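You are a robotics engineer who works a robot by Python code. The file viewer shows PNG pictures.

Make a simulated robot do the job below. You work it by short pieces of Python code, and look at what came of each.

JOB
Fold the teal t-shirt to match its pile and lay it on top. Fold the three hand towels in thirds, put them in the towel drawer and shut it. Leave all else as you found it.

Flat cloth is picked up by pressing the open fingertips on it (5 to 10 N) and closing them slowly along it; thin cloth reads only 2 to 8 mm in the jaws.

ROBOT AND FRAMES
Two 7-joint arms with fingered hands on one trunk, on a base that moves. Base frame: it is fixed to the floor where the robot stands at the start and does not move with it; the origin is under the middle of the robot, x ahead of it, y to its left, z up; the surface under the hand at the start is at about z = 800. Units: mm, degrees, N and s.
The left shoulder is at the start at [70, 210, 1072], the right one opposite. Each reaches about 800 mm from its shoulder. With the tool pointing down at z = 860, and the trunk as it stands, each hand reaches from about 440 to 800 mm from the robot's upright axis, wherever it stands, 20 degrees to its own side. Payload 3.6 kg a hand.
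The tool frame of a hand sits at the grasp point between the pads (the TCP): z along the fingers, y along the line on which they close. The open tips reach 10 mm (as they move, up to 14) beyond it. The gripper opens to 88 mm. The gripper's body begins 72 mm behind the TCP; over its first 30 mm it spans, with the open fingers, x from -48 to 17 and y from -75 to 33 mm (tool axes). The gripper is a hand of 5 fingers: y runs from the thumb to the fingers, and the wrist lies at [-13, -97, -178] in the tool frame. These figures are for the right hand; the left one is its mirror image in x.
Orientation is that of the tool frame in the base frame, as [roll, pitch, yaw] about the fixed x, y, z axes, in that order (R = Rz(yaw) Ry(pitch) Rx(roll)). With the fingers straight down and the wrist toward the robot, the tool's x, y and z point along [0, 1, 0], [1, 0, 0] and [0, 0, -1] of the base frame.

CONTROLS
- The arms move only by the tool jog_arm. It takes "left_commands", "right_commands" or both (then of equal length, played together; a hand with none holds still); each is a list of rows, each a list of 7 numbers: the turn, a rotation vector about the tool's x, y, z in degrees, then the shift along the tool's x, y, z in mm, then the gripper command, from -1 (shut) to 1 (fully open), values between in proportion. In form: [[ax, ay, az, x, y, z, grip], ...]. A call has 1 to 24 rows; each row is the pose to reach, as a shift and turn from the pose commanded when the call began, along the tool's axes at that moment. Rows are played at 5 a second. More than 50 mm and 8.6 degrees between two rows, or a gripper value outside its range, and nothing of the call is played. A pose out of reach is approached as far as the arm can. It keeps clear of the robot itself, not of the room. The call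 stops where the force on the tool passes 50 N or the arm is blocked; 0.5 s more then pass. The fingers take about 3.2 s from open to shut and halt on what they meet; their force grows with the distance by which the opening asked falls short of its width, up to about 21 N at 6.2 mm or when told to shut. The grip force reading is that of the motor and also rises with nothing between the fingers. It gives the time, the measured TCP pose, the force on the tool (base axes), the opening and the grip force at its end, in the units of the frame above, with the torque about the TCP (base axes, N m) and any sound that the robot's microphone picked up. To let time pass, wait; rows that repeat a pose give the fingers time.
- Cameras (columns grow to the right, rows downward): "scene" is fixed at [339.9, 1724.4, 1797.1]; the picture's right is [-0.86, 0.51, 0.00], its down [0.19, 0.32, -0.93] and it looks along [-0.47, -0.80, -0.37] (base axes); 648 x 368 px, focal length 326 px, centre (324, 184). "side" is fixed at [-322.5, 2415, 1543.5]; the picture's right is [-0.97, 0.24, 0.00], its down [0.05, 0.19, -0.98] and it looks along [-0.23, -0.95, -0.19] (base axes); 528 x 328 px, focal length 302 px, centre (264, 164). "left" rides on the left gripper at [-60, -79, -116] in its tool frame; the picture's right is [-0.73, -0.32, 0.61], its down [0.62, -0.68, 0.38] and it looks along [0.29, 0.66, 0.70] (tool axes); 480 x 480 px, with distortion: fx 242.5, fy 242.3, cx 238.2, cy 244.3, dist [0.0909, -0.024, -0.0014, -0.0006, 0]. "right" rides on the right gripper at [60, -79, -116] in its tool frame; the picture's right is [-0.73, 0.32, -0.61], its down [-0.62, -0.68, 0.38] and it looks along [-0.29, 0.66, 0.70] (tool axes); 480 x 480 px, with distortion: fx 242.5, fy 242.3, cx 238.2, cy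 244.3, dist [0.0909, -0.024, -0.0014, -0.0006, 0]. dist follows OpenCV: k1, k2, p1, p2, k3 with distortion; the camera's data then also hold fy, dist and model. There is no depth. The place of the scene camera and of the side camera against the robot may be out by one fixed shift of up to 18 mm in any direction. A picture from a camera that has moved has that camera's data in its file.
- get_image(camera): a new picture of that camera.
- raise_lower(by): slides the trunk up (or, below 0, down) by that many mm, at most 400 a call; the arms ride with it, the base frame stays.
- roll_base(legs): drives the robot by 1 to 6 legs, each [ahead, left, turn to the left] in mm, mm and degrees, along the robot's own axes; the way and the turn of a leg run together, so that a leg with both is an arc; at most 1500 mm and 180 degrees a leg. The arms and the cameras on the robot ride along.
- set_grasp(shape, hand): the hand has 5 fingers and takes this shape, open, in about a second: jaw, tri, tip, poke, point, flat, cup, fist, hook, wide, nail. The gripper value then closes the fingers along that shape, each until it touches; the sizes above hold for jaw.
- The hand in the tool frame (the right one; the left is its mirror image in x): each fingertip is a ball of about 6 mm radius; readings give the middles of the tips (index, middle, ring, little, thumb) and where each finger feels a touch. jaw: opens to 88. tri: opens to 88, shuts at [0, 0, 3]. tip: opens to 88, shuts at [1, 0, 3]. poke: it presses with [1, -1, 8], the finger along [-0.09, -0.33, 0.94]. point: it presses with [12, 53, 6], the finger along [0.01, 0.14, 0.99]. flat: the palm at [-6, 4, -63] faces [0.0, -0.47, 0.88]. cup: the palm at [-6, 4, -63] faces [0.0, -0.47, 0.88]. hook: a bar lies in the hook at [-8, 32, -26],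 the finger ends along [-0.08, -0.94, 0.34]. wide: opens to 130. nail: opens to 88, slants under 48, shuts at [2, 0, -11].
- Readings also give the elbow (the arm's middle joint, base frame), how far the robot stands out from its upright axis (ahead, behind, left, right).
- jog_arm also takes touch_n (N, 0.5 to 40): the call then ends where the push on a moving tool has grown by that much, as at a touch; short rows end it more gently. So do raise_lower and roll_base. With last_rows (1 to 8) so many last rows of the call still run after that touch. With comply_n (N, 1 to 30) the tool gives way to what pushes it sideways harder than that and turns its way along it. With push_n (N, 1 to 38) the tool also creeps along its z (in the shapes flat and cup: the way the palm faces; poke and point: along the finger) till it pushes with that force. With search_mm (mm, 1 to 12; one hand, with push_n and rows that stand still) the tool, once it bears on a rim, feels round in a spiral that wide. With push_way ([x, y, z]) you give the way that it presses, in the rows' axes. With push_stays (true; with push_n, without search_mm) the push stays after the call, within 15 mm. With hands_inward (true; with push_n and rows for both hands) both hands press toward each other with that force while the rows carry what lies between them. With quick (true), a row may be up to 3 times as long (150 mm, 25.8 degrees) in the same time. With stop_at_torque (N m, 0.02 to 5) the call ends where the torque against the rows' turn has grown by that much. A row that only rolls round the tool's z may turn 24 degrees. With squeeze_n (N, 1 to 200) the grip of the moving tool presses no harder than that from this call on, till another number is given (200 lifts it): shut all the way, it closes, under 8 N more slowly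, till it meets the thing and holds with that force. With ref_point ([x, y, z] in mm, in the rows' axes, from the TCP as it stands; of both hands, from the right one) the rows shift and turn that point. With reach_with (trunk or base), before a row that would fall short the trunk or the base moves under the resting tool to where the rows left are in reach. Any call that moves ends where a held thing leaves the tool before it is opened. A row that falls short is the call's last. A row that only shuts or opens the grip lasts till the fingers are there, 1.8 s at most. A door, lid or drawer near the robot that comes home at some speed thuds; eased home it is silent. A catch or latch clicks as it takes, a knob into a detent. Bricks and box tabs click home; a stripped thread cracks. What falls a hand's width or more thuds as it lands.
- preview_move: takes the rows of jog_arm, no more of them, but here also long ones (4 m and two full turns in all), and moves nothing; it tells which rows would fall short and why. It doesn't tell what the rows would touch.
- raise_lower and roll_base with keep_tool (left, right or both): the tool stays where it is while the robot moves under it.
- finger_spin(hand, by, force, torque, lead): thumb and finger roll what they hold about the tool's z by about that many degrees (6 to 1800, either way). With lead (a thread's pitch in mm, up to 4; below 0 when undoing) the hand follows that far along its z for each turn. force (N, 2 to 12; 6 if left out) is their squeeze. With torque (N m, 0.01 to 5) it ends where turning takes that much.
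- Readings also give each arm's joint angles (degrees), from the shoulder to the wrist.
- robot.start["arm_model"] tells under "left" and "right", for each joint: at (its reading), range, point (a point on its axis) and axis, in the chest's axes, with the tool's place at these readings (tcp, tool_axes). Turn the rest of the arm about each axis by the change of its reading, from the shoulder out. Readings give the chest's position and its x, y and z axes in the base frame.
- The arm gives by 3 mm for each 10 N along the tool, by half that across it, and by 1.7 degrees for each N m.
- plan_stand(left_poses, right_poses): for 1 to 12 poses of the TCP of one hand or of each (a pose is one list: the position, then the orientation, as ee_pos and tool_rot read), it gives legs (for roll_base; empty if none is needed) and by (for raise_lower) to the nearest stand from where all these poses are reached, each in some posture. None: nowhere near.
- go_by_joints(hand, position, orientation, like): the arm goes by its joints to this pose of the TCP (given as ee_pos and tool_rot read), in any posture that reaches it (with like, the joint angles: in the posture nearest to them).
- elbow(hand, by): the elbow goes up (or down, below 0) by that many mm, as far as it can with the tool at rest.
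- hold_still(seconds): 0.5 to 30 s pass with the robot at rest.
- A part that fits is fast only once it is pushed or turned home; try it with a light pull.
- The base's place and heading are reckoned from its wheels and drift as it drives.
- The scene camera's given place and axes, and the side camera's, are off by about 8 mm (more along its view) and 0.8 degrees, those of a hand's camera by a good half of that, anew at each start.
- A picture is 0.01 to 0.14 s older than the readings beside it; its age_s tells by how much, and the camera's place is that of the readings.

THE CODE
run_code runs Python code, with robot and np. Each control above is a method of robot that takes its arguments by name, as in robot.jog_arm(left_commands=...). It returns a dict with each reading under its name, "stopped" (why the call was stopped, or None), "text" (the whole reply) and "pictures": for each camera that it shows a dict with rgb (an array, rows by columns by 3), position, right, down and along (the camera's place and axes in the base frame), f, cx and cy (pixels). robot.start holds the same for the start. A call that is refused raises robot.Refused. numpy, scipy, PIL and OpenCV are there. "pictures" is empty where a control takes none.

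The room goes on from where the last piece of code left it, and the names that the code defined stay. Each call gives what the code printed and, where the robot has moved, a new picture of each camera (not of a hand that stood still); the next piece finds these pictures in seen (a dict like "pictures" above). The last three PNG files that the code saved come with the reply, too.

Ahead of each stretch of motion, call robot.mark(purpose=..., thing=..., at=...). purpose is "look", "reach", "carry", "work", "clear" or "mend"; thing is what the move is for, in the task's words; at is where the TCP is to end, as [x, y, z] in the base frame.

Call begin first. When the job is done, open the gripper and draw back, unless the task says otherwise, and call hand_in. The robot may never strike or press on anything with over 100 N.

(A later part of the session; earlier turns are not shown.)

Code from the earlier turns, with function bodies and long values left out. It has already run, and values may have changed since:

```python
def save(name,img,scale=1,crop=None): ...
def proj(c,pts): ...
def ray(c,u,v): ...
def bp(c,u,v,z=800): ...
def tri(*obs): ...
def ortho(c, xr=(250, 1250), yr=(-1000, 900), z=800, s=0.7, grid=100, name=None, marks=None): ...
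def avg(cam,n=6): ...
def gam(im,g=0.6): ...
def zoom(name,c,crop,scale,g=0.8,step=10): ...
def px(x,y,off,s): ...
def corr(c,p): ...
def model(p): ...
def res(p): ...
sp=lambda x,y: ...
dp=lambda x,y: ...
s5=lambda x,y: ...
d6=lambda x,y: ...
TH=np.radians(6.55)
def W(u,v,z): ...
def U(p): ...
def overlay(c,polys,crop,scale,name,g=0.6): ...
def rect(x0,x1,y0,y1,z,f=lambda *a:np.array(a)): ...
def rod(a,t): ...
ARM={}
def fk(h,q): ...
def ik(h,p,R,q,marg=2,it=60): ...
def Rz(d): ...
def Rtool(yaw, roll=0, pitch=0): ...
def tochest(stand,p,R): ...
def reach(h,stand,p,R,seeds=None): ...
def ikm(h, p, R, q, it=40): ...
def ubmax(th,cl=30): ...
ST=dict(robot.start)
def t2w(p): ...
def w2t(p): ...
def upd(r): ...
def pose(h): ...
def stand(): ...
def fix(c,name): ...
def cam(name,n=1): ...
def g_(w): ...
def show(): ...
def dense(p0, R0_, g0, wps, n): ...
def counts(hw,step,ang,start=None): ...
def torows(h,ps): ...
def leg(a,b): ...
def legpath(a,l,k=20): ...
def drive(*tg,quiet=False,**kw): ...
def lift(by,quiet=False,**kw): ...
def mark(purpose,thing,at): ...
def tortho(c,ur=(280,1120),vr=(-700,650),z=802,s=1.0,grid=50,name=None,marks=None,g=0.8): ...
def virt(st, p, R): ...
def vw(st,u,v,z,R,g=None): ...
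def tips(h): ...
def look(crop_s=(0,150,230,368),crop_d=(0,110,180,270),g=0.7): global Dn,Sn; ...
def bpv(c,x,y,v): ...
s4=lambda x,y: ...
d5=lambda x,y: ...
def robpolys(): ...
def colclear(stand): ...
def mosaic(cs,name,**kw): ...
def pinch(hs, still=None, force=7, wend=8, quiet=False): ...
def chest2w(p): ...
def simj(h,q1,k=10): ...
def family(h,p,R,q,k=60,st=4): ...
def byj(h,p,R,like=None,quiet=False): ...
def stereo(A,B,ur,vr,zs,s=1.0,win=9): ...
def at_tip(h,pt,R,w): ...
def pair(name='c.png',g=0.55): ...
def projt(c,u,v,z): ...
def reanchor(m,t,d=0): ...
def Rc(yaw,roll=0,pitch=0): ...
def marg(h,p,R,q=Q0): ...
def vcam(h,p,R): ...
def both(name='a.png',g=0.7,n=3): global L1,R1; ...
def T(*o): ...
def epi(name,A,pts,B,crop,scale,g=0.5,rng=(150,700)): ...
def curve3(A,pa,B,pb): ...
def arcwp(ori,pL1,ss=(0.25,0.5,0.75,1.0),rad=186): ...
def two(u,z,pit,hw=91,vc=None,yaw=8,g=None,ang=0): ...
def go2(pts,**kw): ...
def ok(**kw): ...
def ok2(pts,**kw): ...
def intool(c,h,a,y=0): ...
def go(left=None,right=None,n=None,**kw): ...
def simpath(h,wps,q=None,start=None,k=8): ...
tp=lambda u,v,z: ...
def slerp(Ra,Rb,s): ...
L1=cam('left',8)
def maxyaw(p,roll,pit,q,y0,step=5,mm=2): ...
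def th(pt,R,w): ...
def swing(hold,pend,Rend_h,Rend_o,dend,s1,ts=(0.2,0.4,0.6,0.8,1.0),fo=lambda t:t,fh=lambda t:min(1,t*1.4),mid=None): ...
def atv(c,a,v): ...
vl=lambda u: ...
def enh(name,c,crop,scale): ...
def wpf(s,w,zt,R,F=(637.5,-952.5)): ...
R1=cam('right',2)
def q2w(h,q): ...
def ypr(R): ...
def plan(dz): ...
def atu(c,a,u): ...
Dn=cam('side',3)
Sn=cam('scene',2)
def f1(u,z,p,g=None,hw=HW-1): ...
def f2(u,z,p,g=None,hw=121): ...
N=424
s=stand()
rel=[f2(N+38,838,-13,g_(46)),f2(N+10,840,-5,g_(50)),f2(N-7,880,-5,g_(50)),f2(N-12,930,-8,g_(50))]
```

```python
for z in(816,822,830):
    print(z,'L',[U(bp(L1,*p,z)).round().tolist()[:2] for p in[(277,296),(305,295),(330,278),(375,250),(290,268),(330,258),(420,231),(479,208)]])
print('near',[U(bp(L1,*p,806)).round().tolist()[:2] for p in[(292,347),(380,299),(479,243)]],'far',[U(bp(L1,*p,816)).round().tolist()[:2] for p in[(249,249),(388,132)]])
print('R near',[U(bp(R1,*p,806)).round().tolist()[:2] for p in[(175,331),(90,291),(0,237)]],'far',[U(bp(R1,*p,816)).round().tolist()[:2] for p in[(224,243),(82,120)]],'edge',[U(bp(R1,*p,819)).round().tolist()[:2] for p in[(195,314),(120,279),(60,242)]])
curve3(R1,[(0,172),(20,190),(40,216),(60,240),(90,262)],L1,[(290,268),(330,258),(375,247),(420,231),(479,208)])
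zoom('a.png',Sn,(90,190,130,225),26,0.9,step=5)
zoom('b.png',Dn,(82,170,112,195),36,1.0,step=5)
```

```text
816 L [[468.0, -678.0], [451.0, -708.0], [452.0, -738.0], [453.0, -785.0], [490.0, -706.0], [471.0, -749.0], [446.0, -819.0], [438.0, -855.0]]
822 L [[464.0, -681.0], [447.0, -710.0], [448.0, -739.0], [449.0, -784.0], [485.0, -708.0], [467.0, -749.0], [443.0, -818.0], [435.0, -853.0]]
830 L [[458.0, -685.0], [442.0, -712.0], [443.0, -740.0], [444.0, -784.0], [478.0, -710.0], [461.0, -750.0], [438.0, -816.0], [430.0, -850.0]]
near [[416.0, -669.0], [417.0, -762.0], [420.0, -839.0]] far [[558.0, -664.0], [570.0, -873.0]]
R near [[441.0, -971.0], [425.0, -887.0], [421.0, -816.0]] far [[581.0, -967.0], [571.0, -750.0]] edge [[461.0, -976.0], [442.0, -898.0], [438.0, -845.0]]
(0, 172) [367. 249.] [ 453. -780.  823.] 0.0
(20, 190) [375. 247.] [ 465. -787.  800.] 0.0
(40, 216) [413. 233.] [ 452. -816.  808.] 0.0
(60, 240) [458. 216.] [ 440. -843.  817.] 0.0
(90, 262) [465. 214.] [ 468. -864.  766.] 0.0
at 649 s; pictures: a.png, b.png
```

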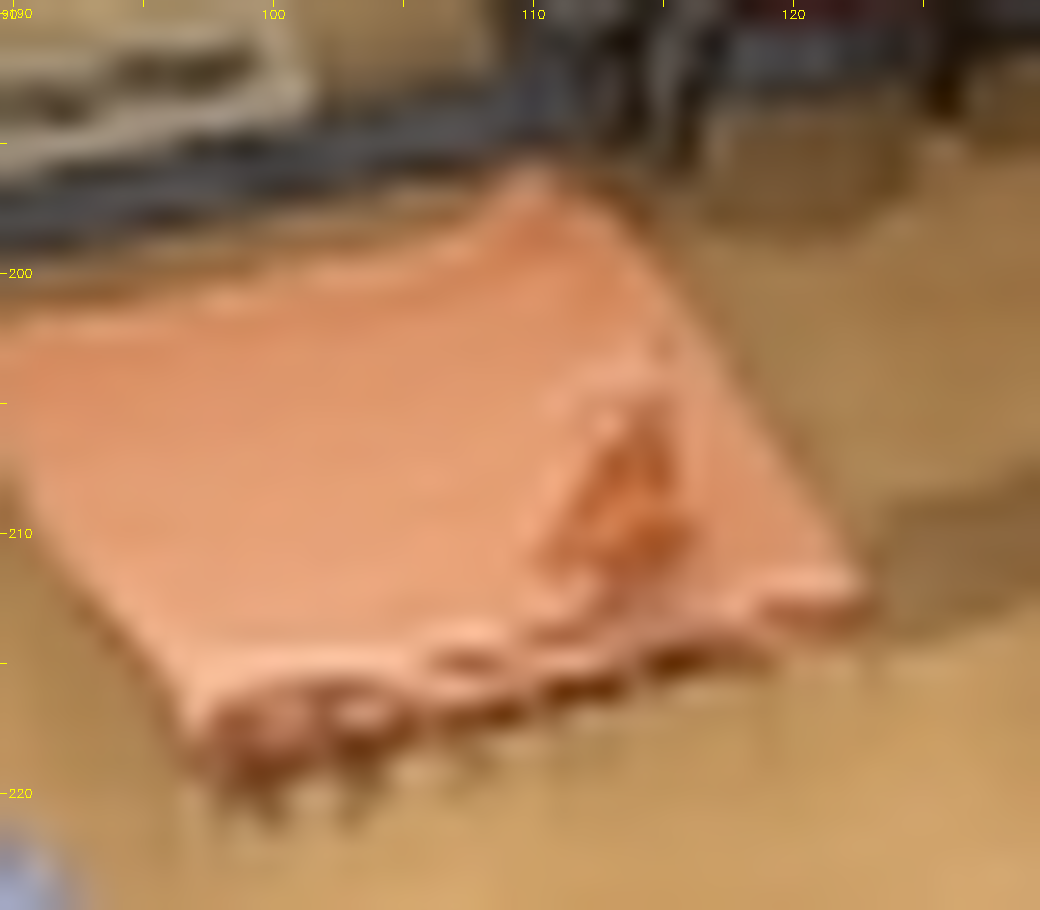

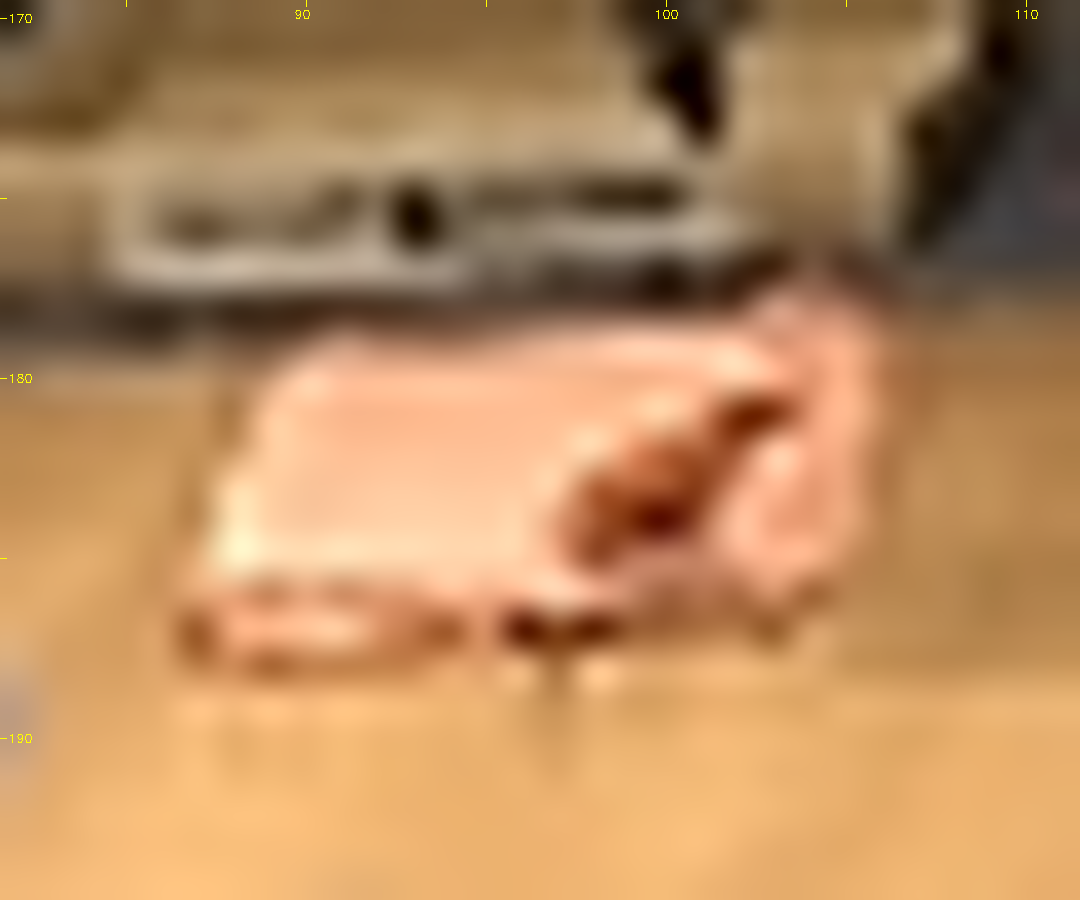

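```python
def ft(pt,R,w): return (W(*pt)-R@np.array([0,(w/2+6),3.]),R,g_(w))
Rb=Rtool(0,0,18)
wp=[ft((505,-732,870),Rtool(2,0,10),56),ft((510,-735,824),Rb,56),ft((480,-735,822.5),Rb,56),ft((450,-733,823.5),Rb,56),ft((425,-730,828),Rb,56),ft((405,-725,875),Rtool(0,0,8),56)]
print(ok(left=wp))
mark('mend','orange hand towel top corner',W(395,-730,840))
go(left=wp,n=[3,3,3,3,2,2])
both()
look(crop_s=(55,170,145,240),crop_d=(60,150,130,210))
both('c.png')
```

```text
True
t 653.0 stopped None stand [ -88.4 -792.5   -0.3 1218.5]
left [ 371.9 -725.4  882.5] yaw 0 z [-0.14, -0.0, -0.99] F [-0.1 -0.6 -0.5] w 55.8 gf 0.1 q [97, 26, -126, 115, 47, -62, 108]
right [ 420.1 -946.6  930.1] yaw 4 z [0.14, 0.01, -0.99] F [ 0.1  0.1 -0.2] w 49.2 gf 0.0 q [82, 52, -105, 122, 26, -64, 86]
at 653 s; pictures: scene, left, side, a.png, b.png, c.png
```

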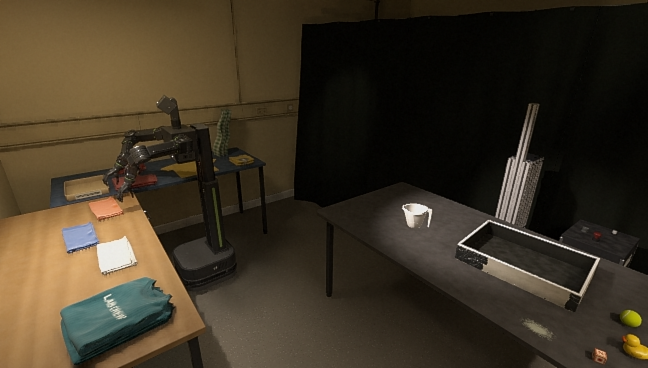

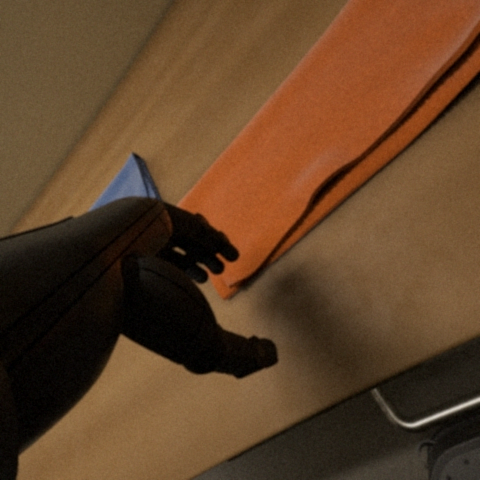

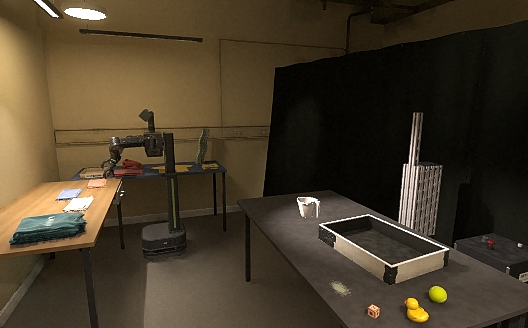

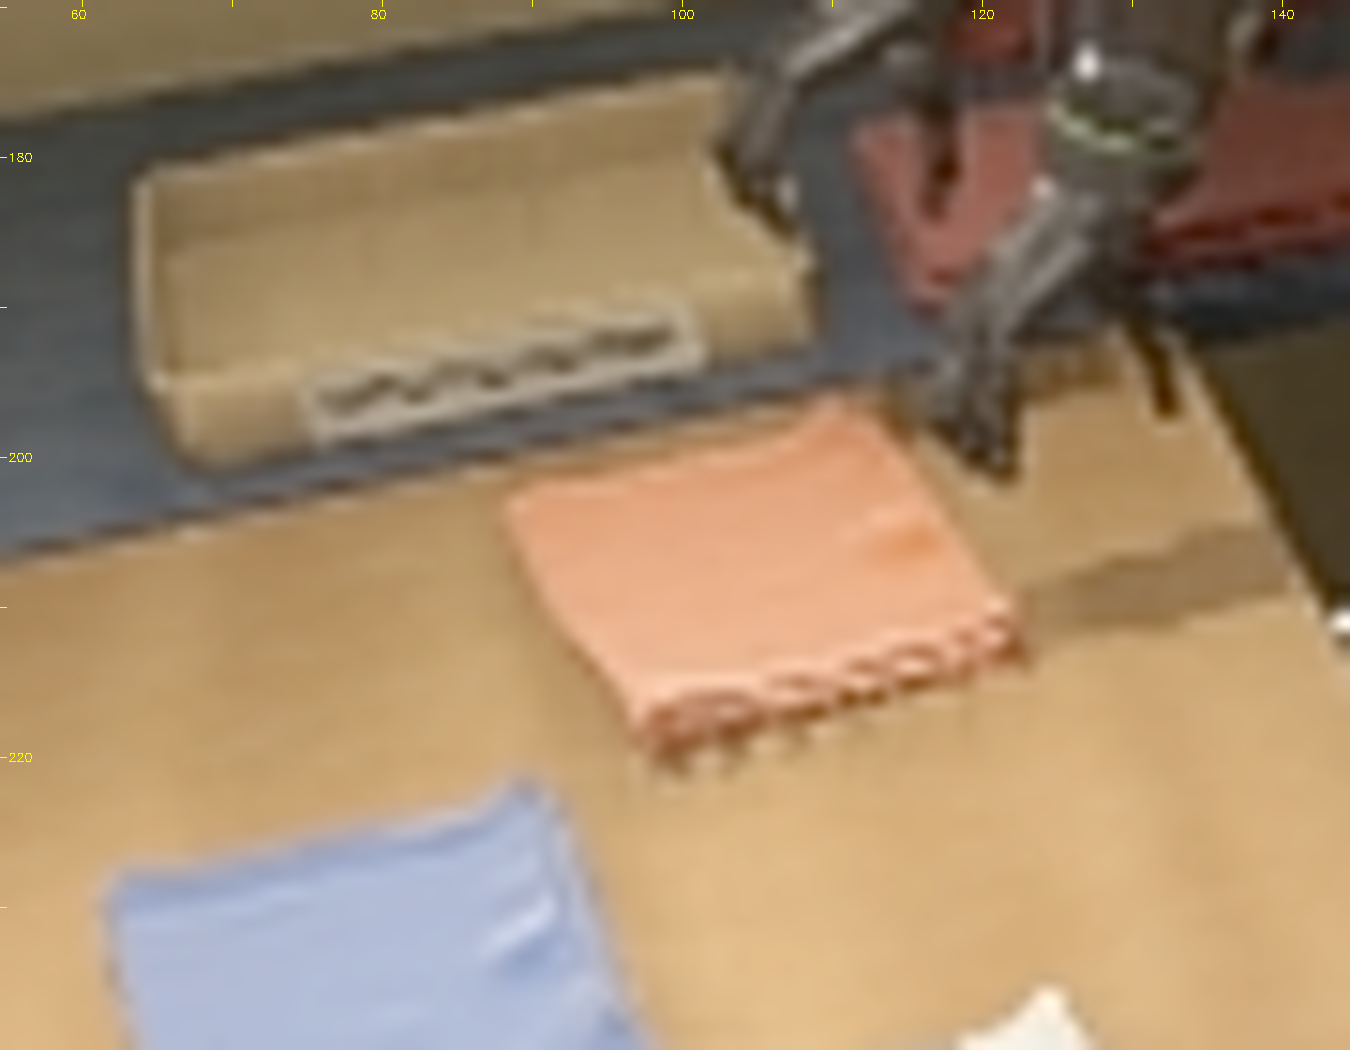

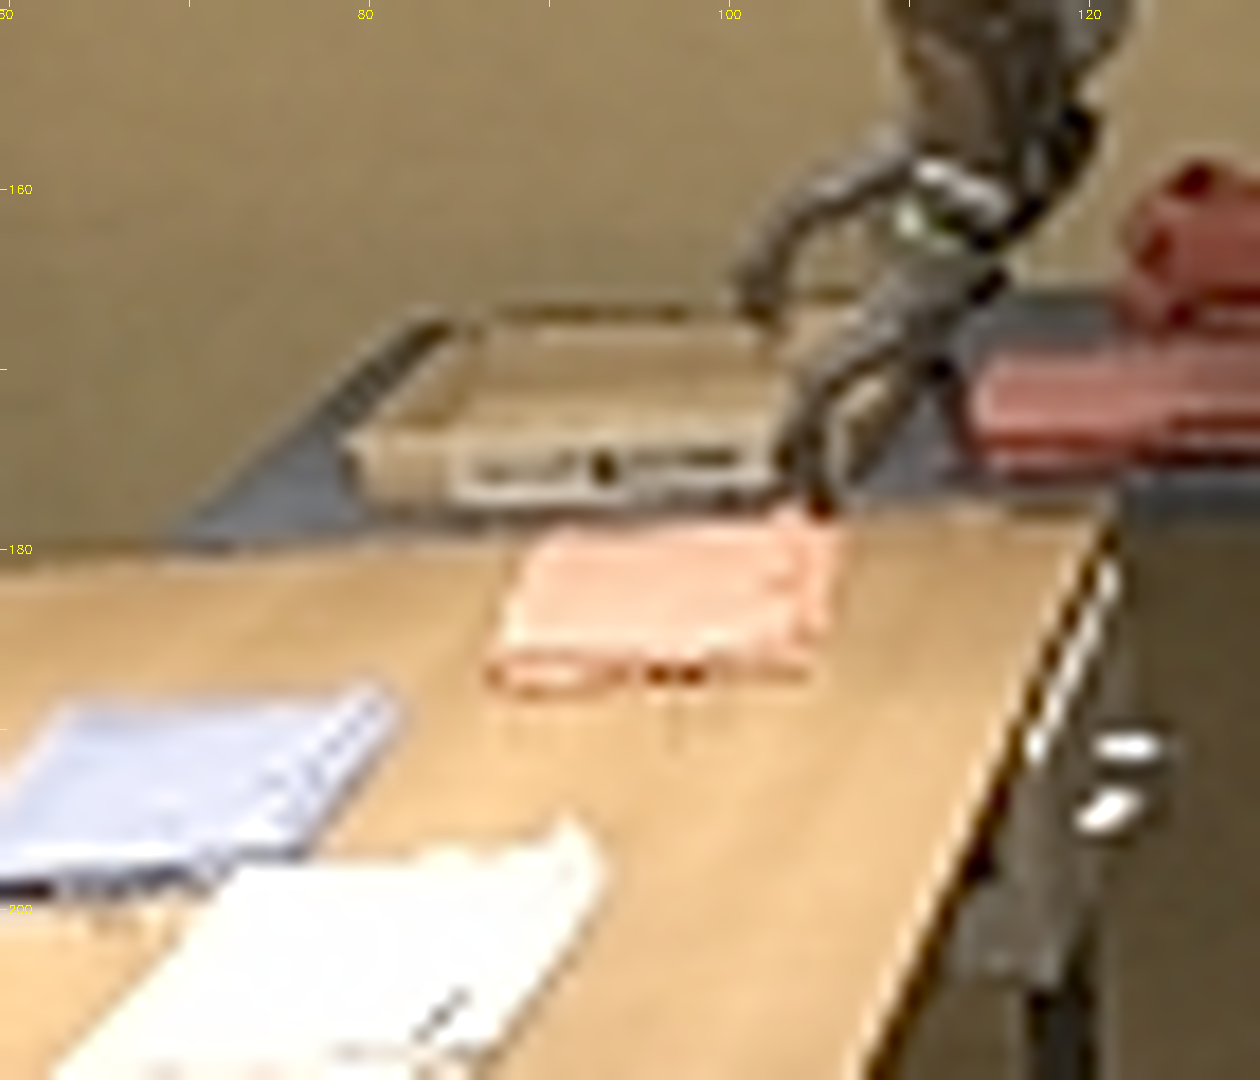

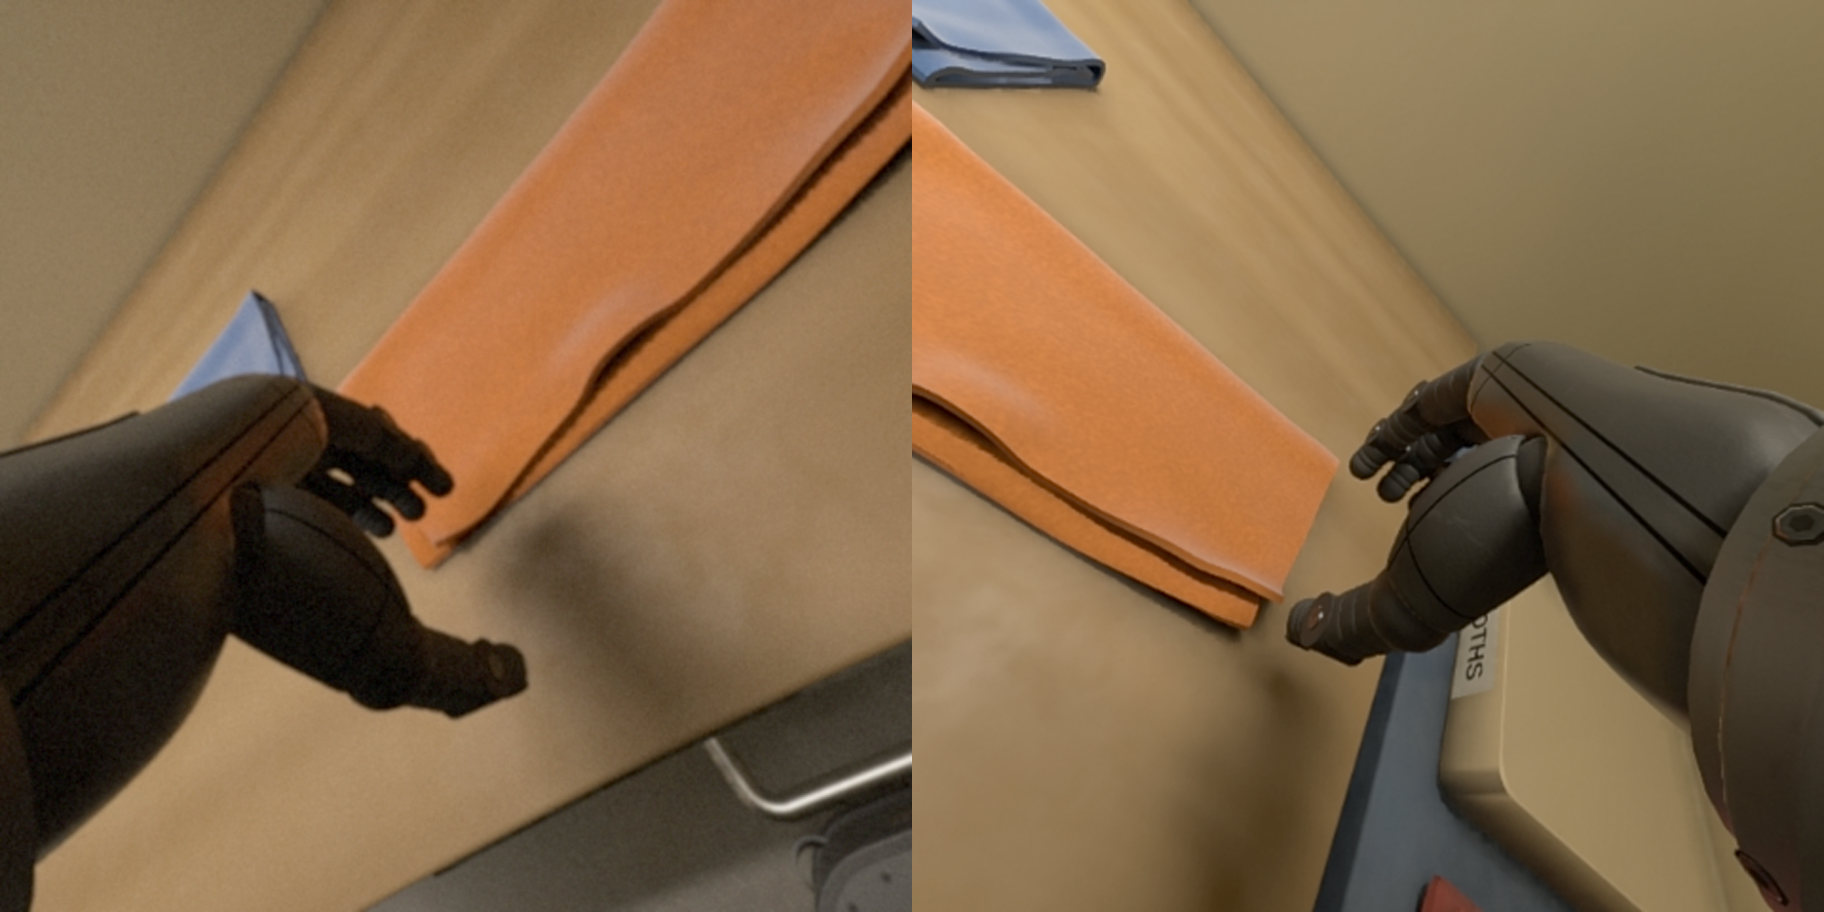

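```python
Lh0=L1;Rh0=R1
print('orange L near',[U(bp(L1,*p,806)).round().tolist()[:2] for p in[(226,299),(330,211),(479,78)]],'flap',[U(bp(L1,*p,820)).round().tolist()[:2] for p in[(230,287),(255,272),(280,243),(315,195),(360,160),(479,27)]])
print('handle',[U(bp(L1,*p,700)).round().tolist() for p in[(374,392),(396,419),(412,425),(479,400)]],'edge',[U(bp(L1,*p,800)).round().tolist() for p in[(192,479),(479,335)]])
zoom('a.png',L1,(300,330,480,480),7,0.6)
```

```text
orange L near [[414.0, -671.0], [418.0, -801.0], [427.0, -927.0]] flap [[414.0, -688.0], [410.0, -718.0], [417.0, -752.0], [432.0, -800.0], [430.0, -841.0], [450.0, -944.0]]
handle [[291.0, -720.0, 700.0], [267.0, -722.0, 700.0], [260.0, -731.0, 700.0], [258.0, -787.0, 700.0]] edge [[304.0, -566.0, 800.0], [300.0, -811.0, 800.0]]
at 653 s; pictures: a.png
```

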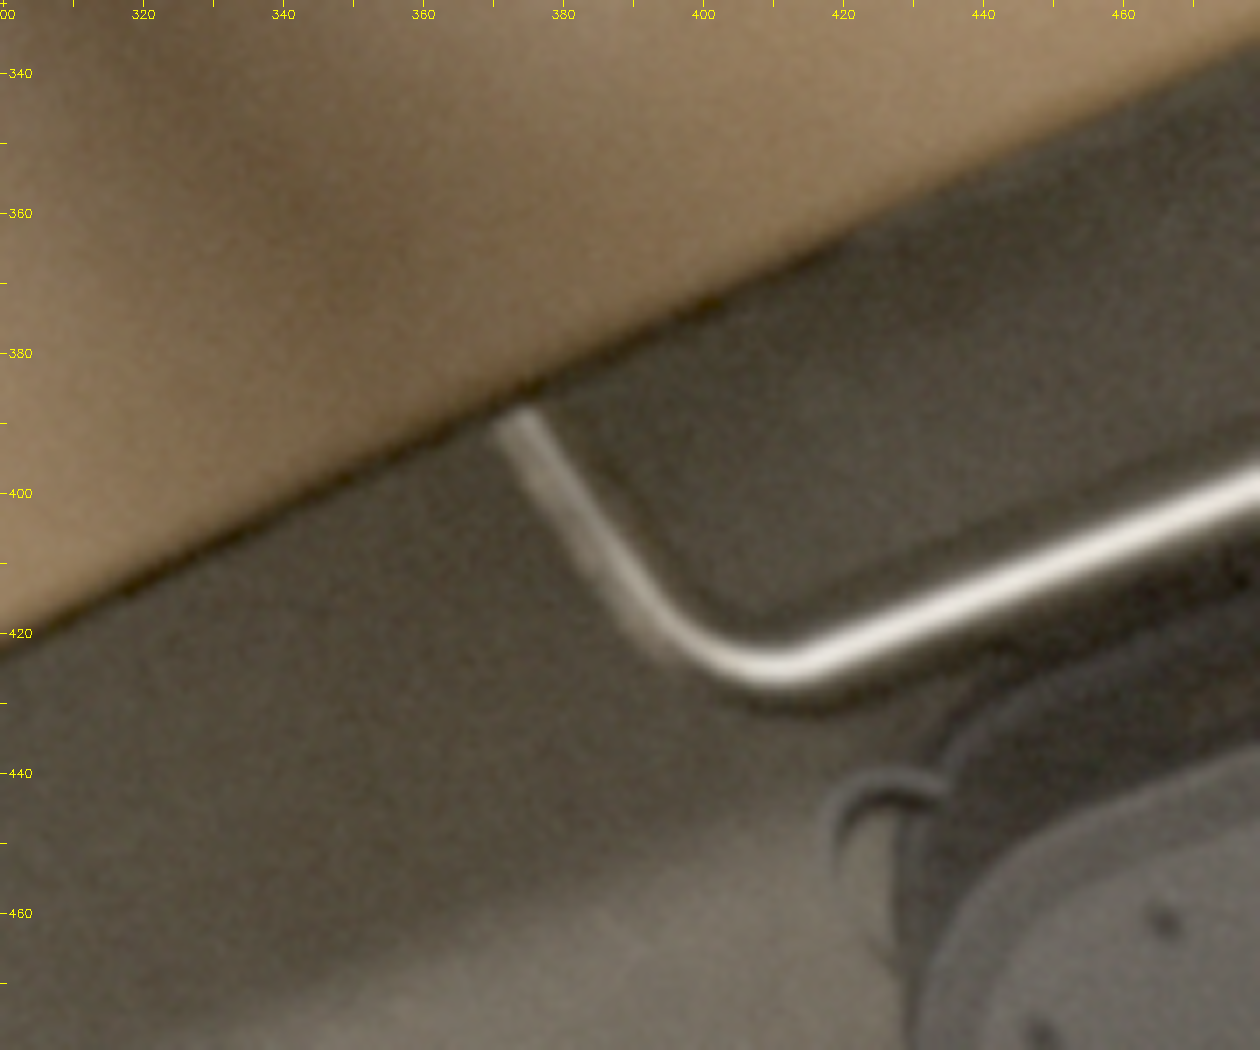

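```python
def simp(h,st,wps,q,start=None,k=6,verbose=False):
    q=np.array(q,float);lo,hi=ARM[h]['lim'].T;mm=999;out=[]
    if start is None:
        p,R,_,_=fk(h,q);M=Rz(st[2]+np.degrees(TH));start=(M@p+W(st[0],st[1],st[3]),M@R)
    D=dense(*start,0,[(p,R,None) for p,R,g in wps],[k]*len(wps))
    for i,(p,R,g) in enumerate(D):
        q,e,m=ikm(h,*tochest(st,p,R),q,it=3);mm=min(mm,m)
        if i%k==k-1:
            P_=fk(h,q)[2];out.append((round(m),q.round().astype(int).tolist(),(P_[3]+[0,0,st[3]]).round().tolist()))
        if e>3:return -round(e),out
    return round(mm),out
qL=ST['left_joint angles'];qR=ST['right_joint angles']
for ub_ in(-330,-400):
  for zc in(1020,1100):
    for pit in(-30,-50,-70):
        st=(ub_,-800,0,zc);R=Rtool(0,0,pit)
        m,o=simp('left',st,[(W(190,-770,760),R,0),(W(259,-775,700),R,0),(W(100,-775,700),R,0),(W(-50,-775,700),R,0)],qL)
        print(ub_,zc,pit,m,[x[0] for x in o],o[-1][1:] if o else '')
```

```text
-330 1020 -30 -6 [1, 10] ([93, 8, -137, 96, 13, -71, 134], [375.0, 235.0, 1018.0])
-330 1020 -50 -11 [] 
-330 1020 -70 -19 [] 
-330 1100 -30 -3 [-3] ([97, 1, -146, 107, 15, -80, 147], [376.0, 204.0, 1112.0])
-330 1100 -50 -16 [] 
-330 1100 -70 -22 [] 
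-400 1020 -30 -10 [9, 21, -10] ([102, -1, -146, 113, 20, -80, 149], [373.0, 194.0, 1060.0])
-400 1020 -50 -8 [] 
-400 1020 -70 -4 [] 
-400 1100 -30 9 [9, 26, 11, 26] ([-23, 10, -44, 118, -64, -51, 63], [-31.0, 244.0, 810.0])
-400 1100 -50 1 [6, 29, 33, 34] ([-24, 11, -45, 105, -104, -47, 99], [-38.0, 249.0, 813.0])
-400 1100 -70 -6 []
at 653 s; pictures: none, as the robot has not moved
```

```python
mark('reach','towel drawer handle',W(259,-778,700))
drive((-395,-790,-0.8),quiet=True)
print(ST['stopped'],stand())
both('c.png',0.55);Lh1=L1;Rh1=R1
Sn=cam('scene',2);zoom('a.png',Sn,(120,100,400,330),4,0.7)
```

```text
None [-402.4 -785.9   -0.8 1218.6]
at 656 s; pictures: scene, right, left, side, c.png, a.png
```

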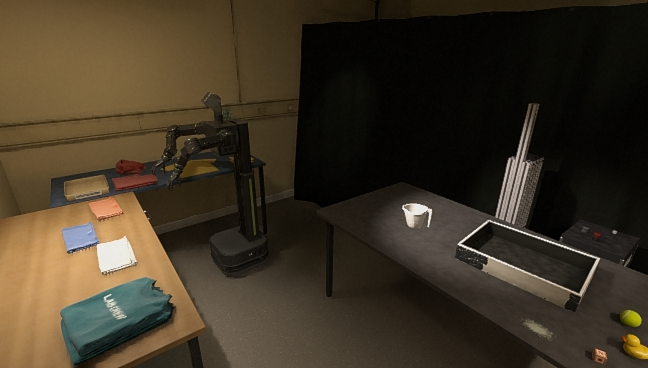

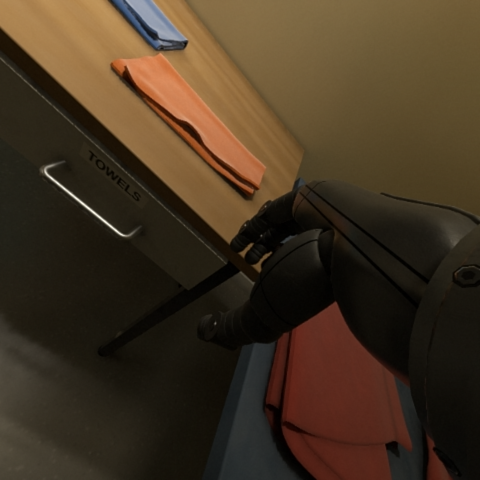

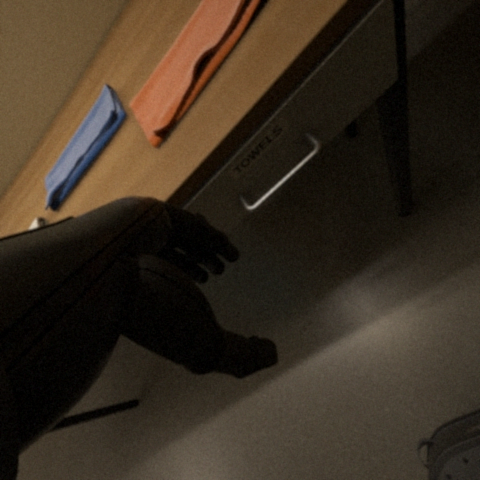

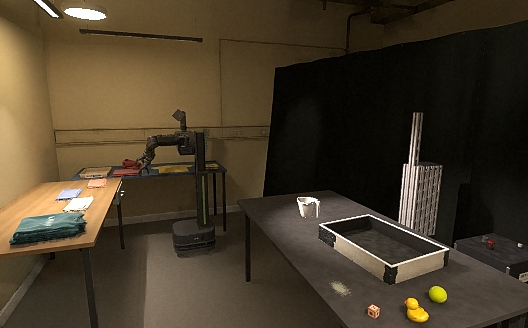

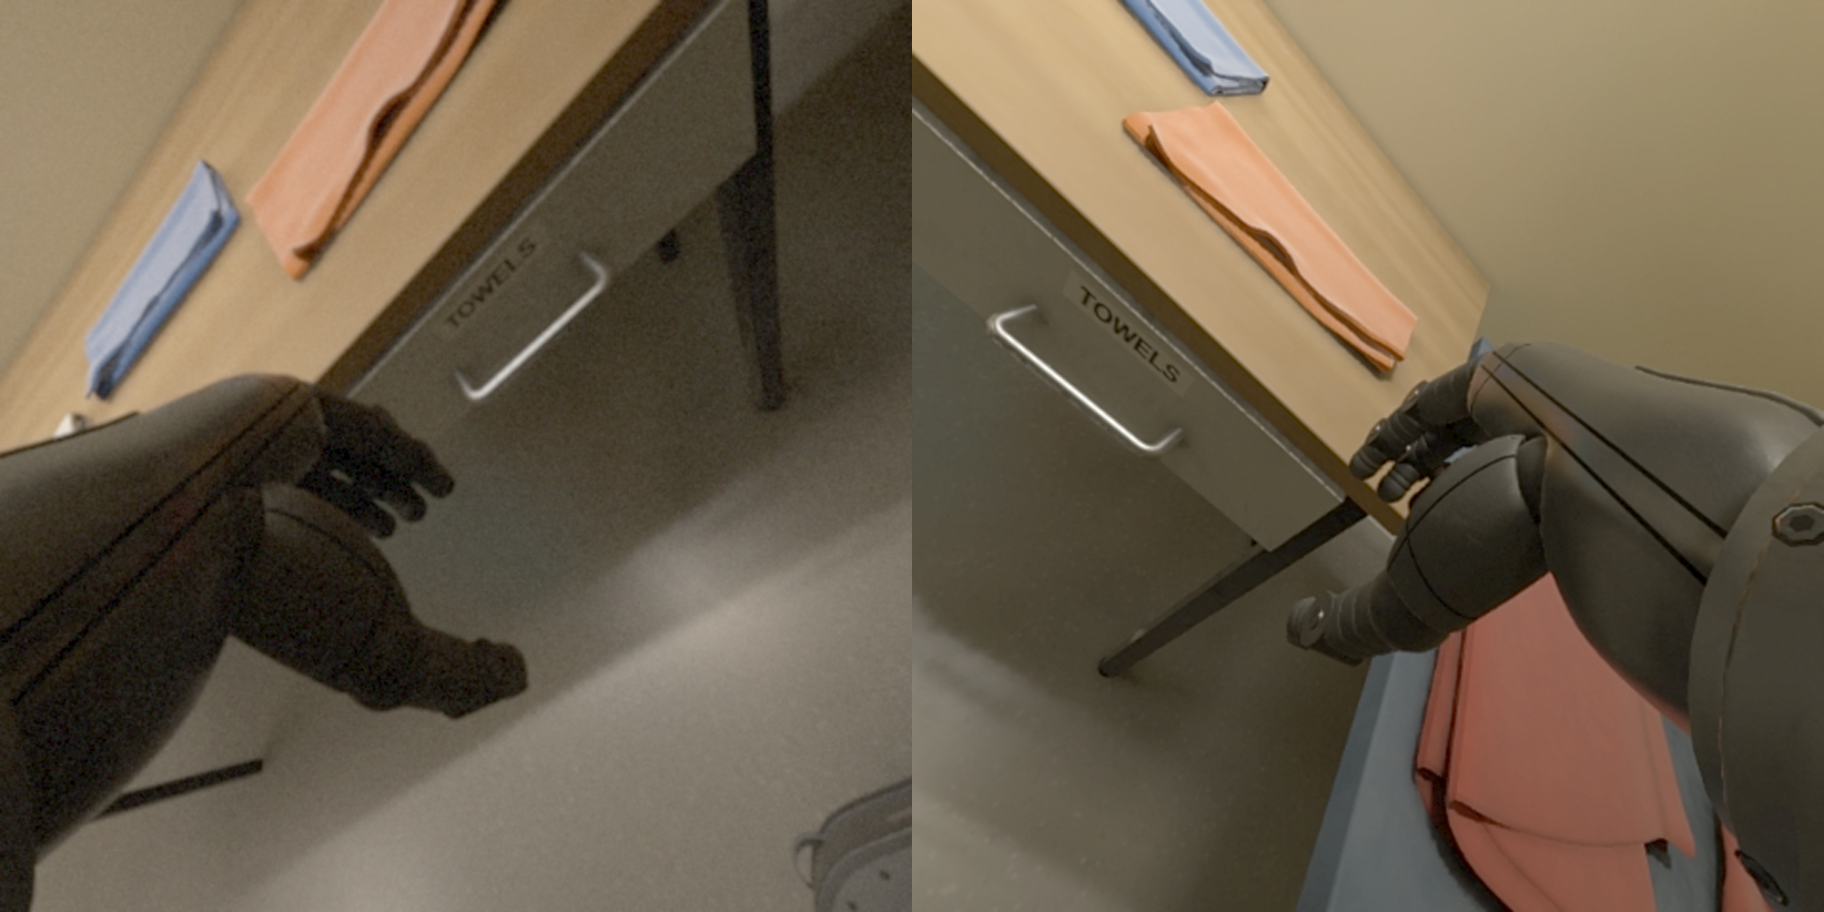

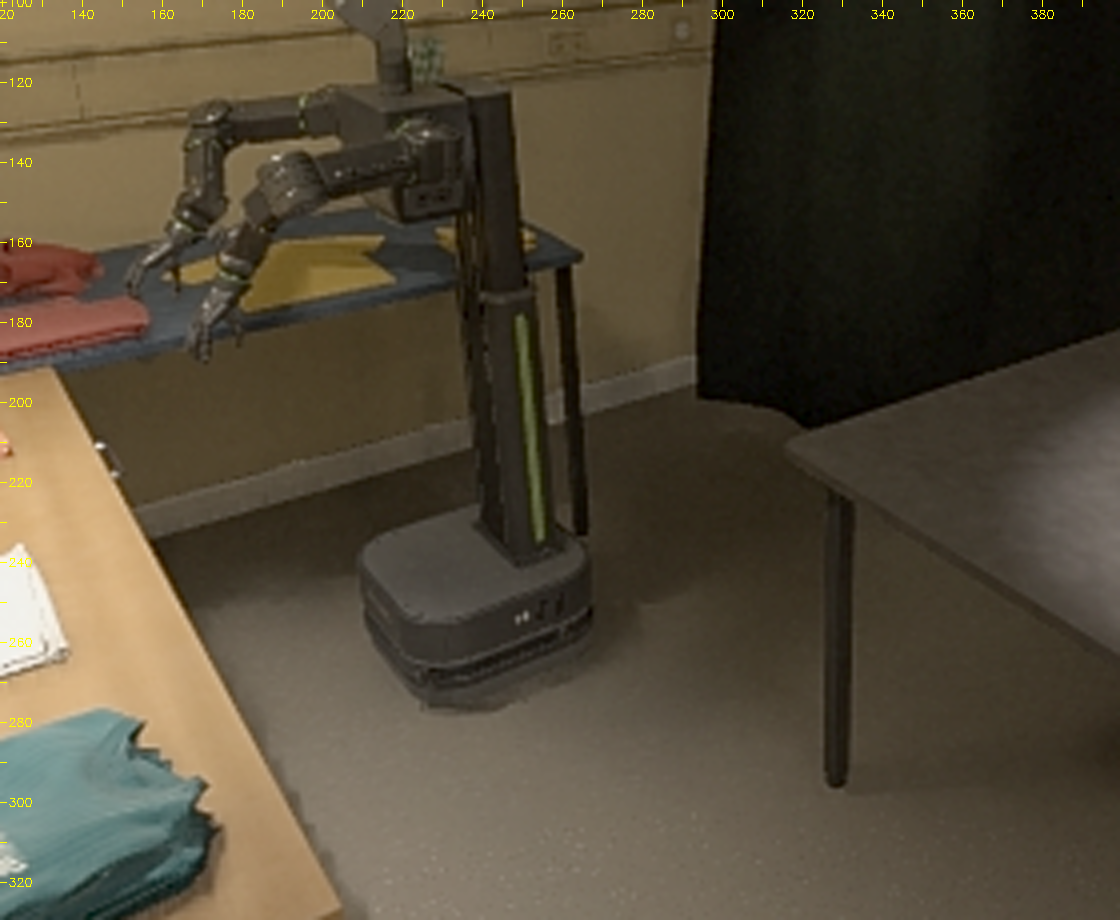

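```python
zoom('a.png',L1,(215,60,410,240),6,0.5)
zoom('b.png',R1,(20,120,250,310),6,0.55)
print('handle L corner',T((L1,249.5,209),(R1,44,170.5)),'R corner',T((L1,318.5,146),(R1,126.5,237)))
print('mount L',T((L1,241,196),(R1,64,163)),'mount R',T((L1,307,135),(R1,143,228)))
print('front BR',T((L1,397,81),(R1,188,289)))
print('table edge',[U(bp(R1,*p,800)).round().tolist() for p in[(0,28),(120,152),(228,258)]],[U(bp(L1,*p,800)).round().tolist() for p in[(168,200),(260,96),(348,0)]])
print('side table edge',[U(bp(R1,*p,z)).round().tolist() for z in(750,800) for p in[(220,479),(254,345)]])
for z in(700,750,800):print(z,[U(bp(Sn,*p,z)).round().tolist() for p in[(50,206),(150,188),(265,164)]])
print(ST['right_elbow'],U(t2w(ST['right_elbow'])))
```

```text
handle L corner (array([ 278. , -716.4,  676.7]), array([0.6, 0.6])) R corner (array([ 267.5, -861.2,  686.5]), array([0.7, 0.7]))
mount L (array([ 310.7, -718.1,  680.5]), array([0., 0.])) mount R (array([ 317.3, -866.5,  669.6]), array([1.4, 1.4]))
front BR (array([  297.6, -1006.5,   637.3]), array([2., 2.]))
table edge [[301.0, -620.0, 800.0], [281.0, -791.0, 800.0], [267.0, -990.0, 800.0]] [[294.0, -648.0, 800.0], [297.0, -835.0, 800.0], [291.0, -956.0, 800.0]]
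side table edge [[62.0, -1110.0, 750.0], [213.0, -1113.0, 750.0], [52.0, -1073.0, 800.0], [176.0, -1075.0, 800.0]]
700 [[846.0, -1387.0, 700.0], [160.0, -1322.0, 700.0], [-948.0, -1317.0, 700.0]]
750 [[831.0, -1247.0, 750.0], [177.0, -1185.0, 750.0], [-881.0, -1181.0, 750.0]]
800 [[817.0, -1108.0, 800.0], [194.0, -1048.0, 800.0], [-813.0, -1044.0, 800.0]]
[-1.0, -1234.0, 1180.0] [ -127.4 -1224.1  1180. ]
at 656 s; pictures: a.png, b.png
```

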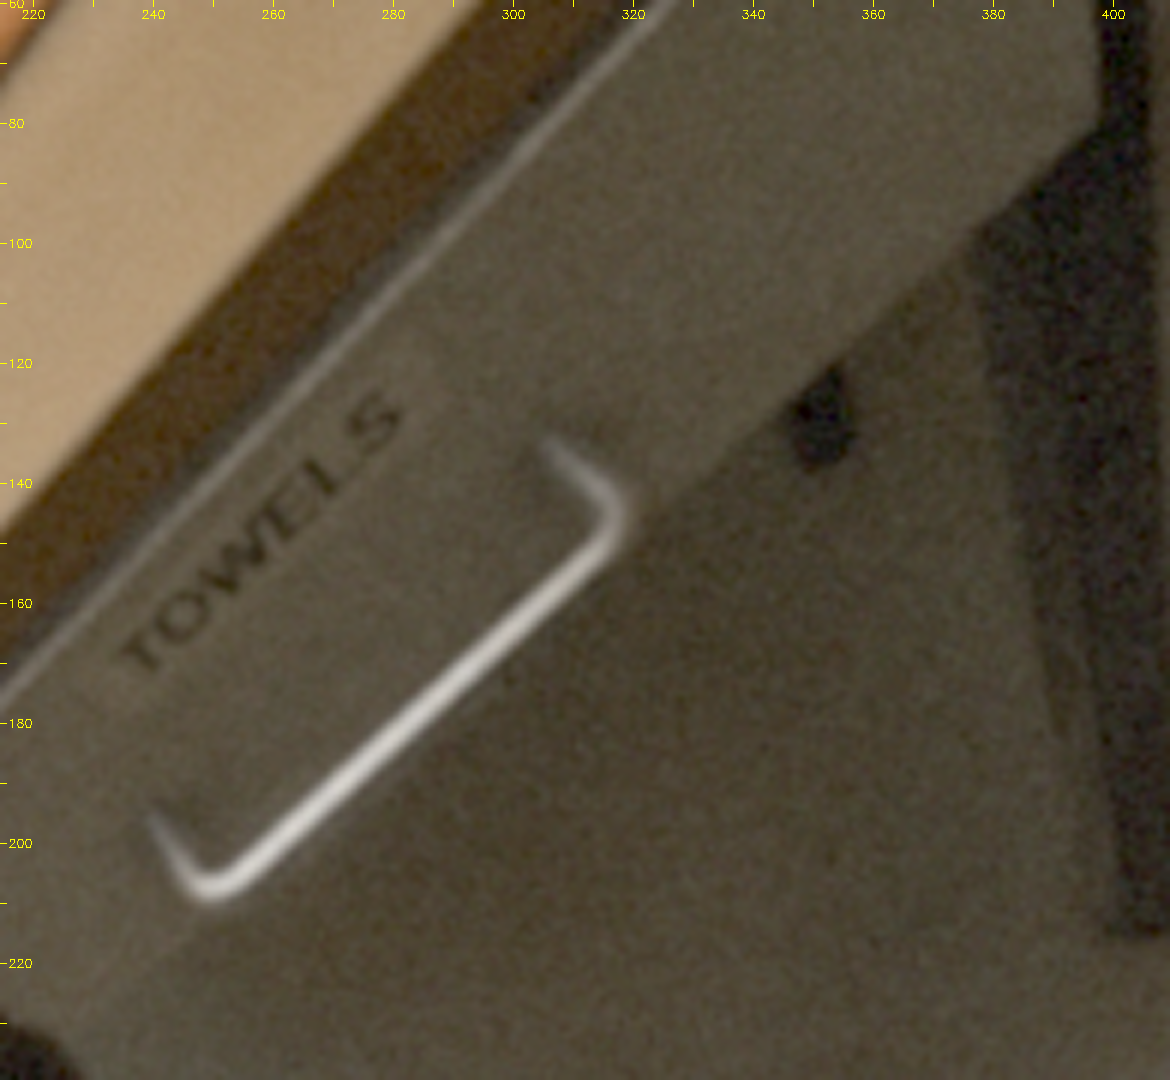

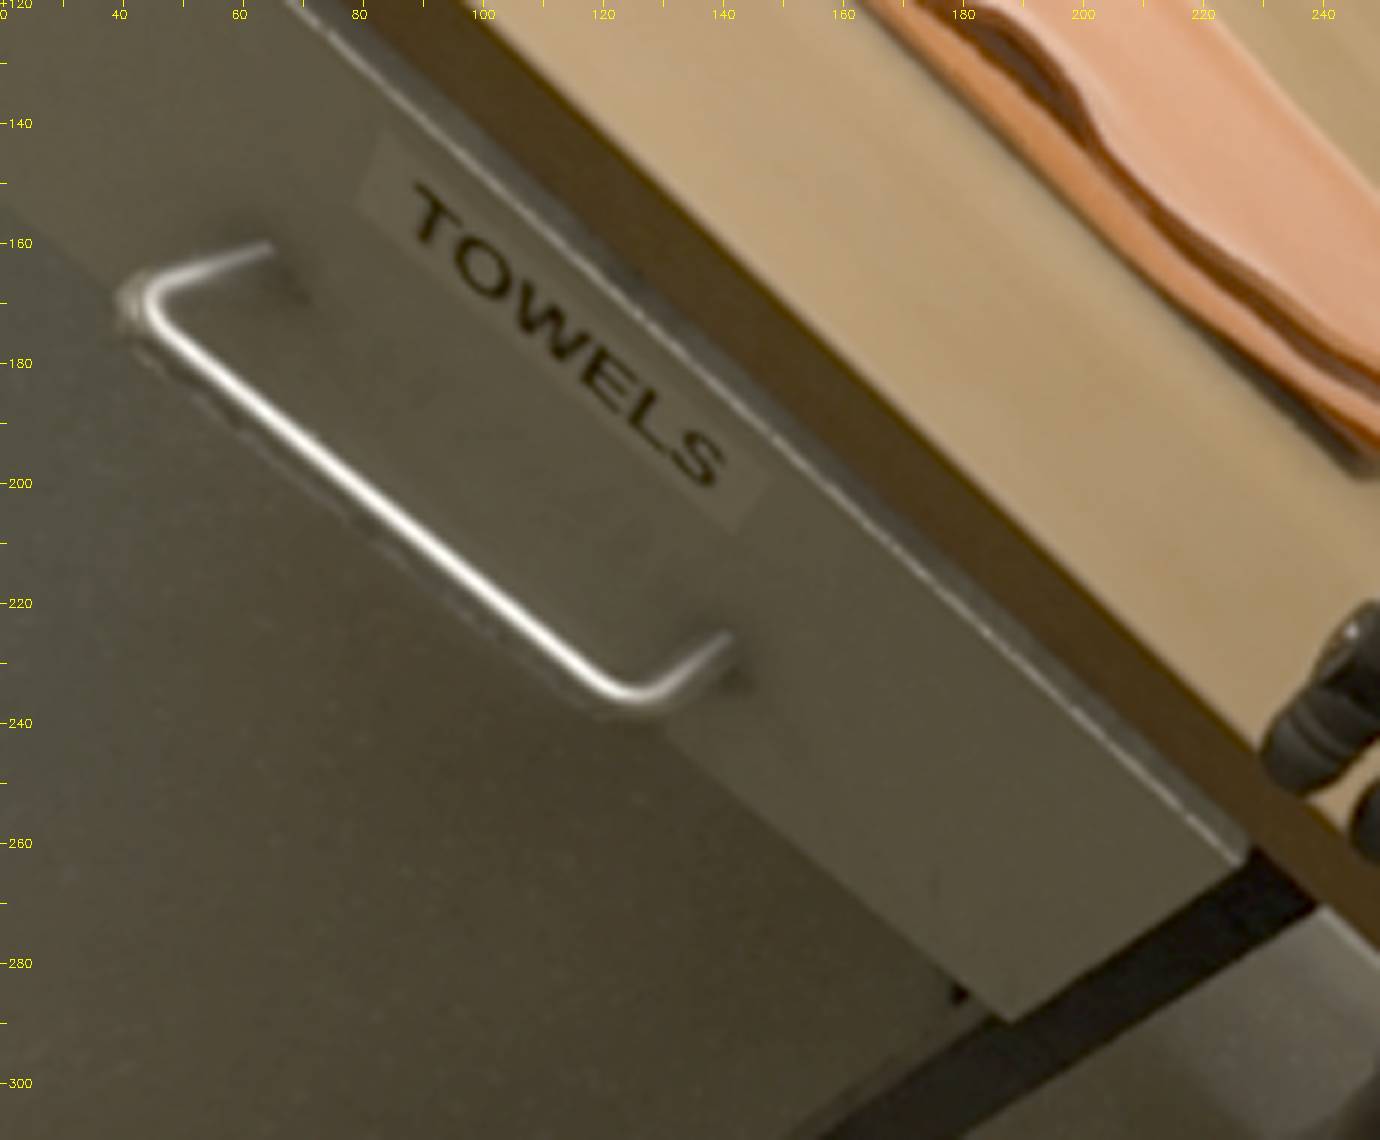

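```python
print('edge R',[U(bp(R1,*p,800)).round(1).tolist() for p in[(96,120),(160,180),(228,242)]],'L',[U(bp(L1,*p,800)).round(1).tolist() for p in[(215,147.5),(293,60)]])
for u_ in(298,304,310):
    print(u_,'mounts L',atu(L1,(241,198),u_),atu(L1,(305,135),u_),'R',atu(R1,(66,163.5),u_),atu(R1,(143,228),u_),'top',atu(R1,(69,120),u_),atu(R1,(226,264),u_),'bot',atu(R1,(188,290),u_),atu(L1,(397,81),u_))
curve3(Lh0,[(430,420),(455,410),(479,399)],L1,[(254,206.5),(285,180),(314,153)])
curve3(Lh0,[(430,420),(455,410),(479,399)],R1,[(47,175),(85,206),(121,235)])
print(T((Lh0,402,424),(L1,248.5,207.5)),T((Lh0,402,424),(R1,44,170)))
```

```text
edge R [[295.9, -744.6, 800.0], [293.9, -845.9, 800.0], [294.7, -978.4, 800.0]] L [[295.8, -751.3, 800.0], [294.5, -885.2, 800.0]]
298 mounts L [ 298. -718.  690.] [ 298. -860.  691.] R [ 298. -728.  697.] [ 298. -868.  694.] top [ 298. -715.  767.] [  298. -1008.   759.] bot [  298. -1008.   638.] [  298. -1008.   634.]
304 mounts L [ 304. -717.  684.] [ 304. -861.  685.] R [ 304. -725.  690.] [ 304. -868.  687.] top [ 304. -711.  762.] [  304. -1010.   753.] bot [  304. -1010.   629.] [  304. -1013.   626.]
310 mounts L [ 310. -715.  677.] [ 310. -863.  679.] R [ 310. -721.  683.] [ 310. -867.  680.] top [ 310. -707.  756.] [  310. -1013.   748.] bot [  310. -1012.   621.] [  310. -1017.   619.]
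(430, 420) [261. 200.] [ 257. -745.  696.] 0.0
(455, 410) [272. 191.] [ 257. -767.  695.] 0.1
(479, 399) [282. 183.] [ 257. -787.  693.] 0.1
(430, 420) [ 55. 181.] [ 258. -746.  699.] 0.0
(455, 410) [ 69. 193.] [ 258. -767.  699.] 0.0
(479, 399) [ 82. 203.] [ 258. -787.  698.] 0.1
(array([ 262.5, -722.6,  698.6]), array([1.3, 1.3])) (array([ 262.9, -725. ,  698.1]), array([1.3, 1.3]))
at 656 s; pictures: none, as the robot has not moved
```

```python
lift(-110,quiet=True)
Rg=Rtool(-0.5,0,-32);zt=Rg[:,2];B=W(257,-795,694)
pre=[(B-55*zt,Rg,g_(38))]
full=pre+[(B+6*zt,Rg,None)]+[(B+6*zt+W(-d,0,0),Rg,None) for d in(100,200,300)]
print(ok(left=full))
print(simp('left',stand(),[(p,R,0) for p,R,g in full],ST['left_joint angles']))
go(left=pre,n=[6])
both('a.png',0.5)
```

```text
True
(15, [(16, [80, 4, -131, 75, 6, -65, 128], [367.0, 212.0, 1036.0]), (27, [54, 4, -93, 52, -20, -50, 106], [316.0, 207.0, 926.0]), (29, [20, 7, -52, 80, -45, -52, 75], [189.0, 224.0, 825.0]), (28, [0, 6, -47, 98, -56, -53, 69], [87.0, 224.0, 801.0]), (29, [-19, 6, -47, 108, -71, -51, 70], [-12.0, 222.0, 811.0])])
t 660.1 stopped None stand [-402.4 -785.9   -0.8 1108.5]
left [ 228.3 -795.3  740.2] yaw -1 z [0.53, 0.0, -0.85] F [1.2 0.3 0. ] w 38.0 gf 0.1 q [73, 10, -118, 77, -1, -67, 118]
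right [ 106.2 -947.5  820.6] yaw 4 z [0.14, 0.01, -0.99] F [-0.  -0.2  0.1] w 49.2 gf 0.0 q [81, 52, -105, 122, 26, -64, 86]
at 660 s; pictures: scene, right, left, side, a.png
```

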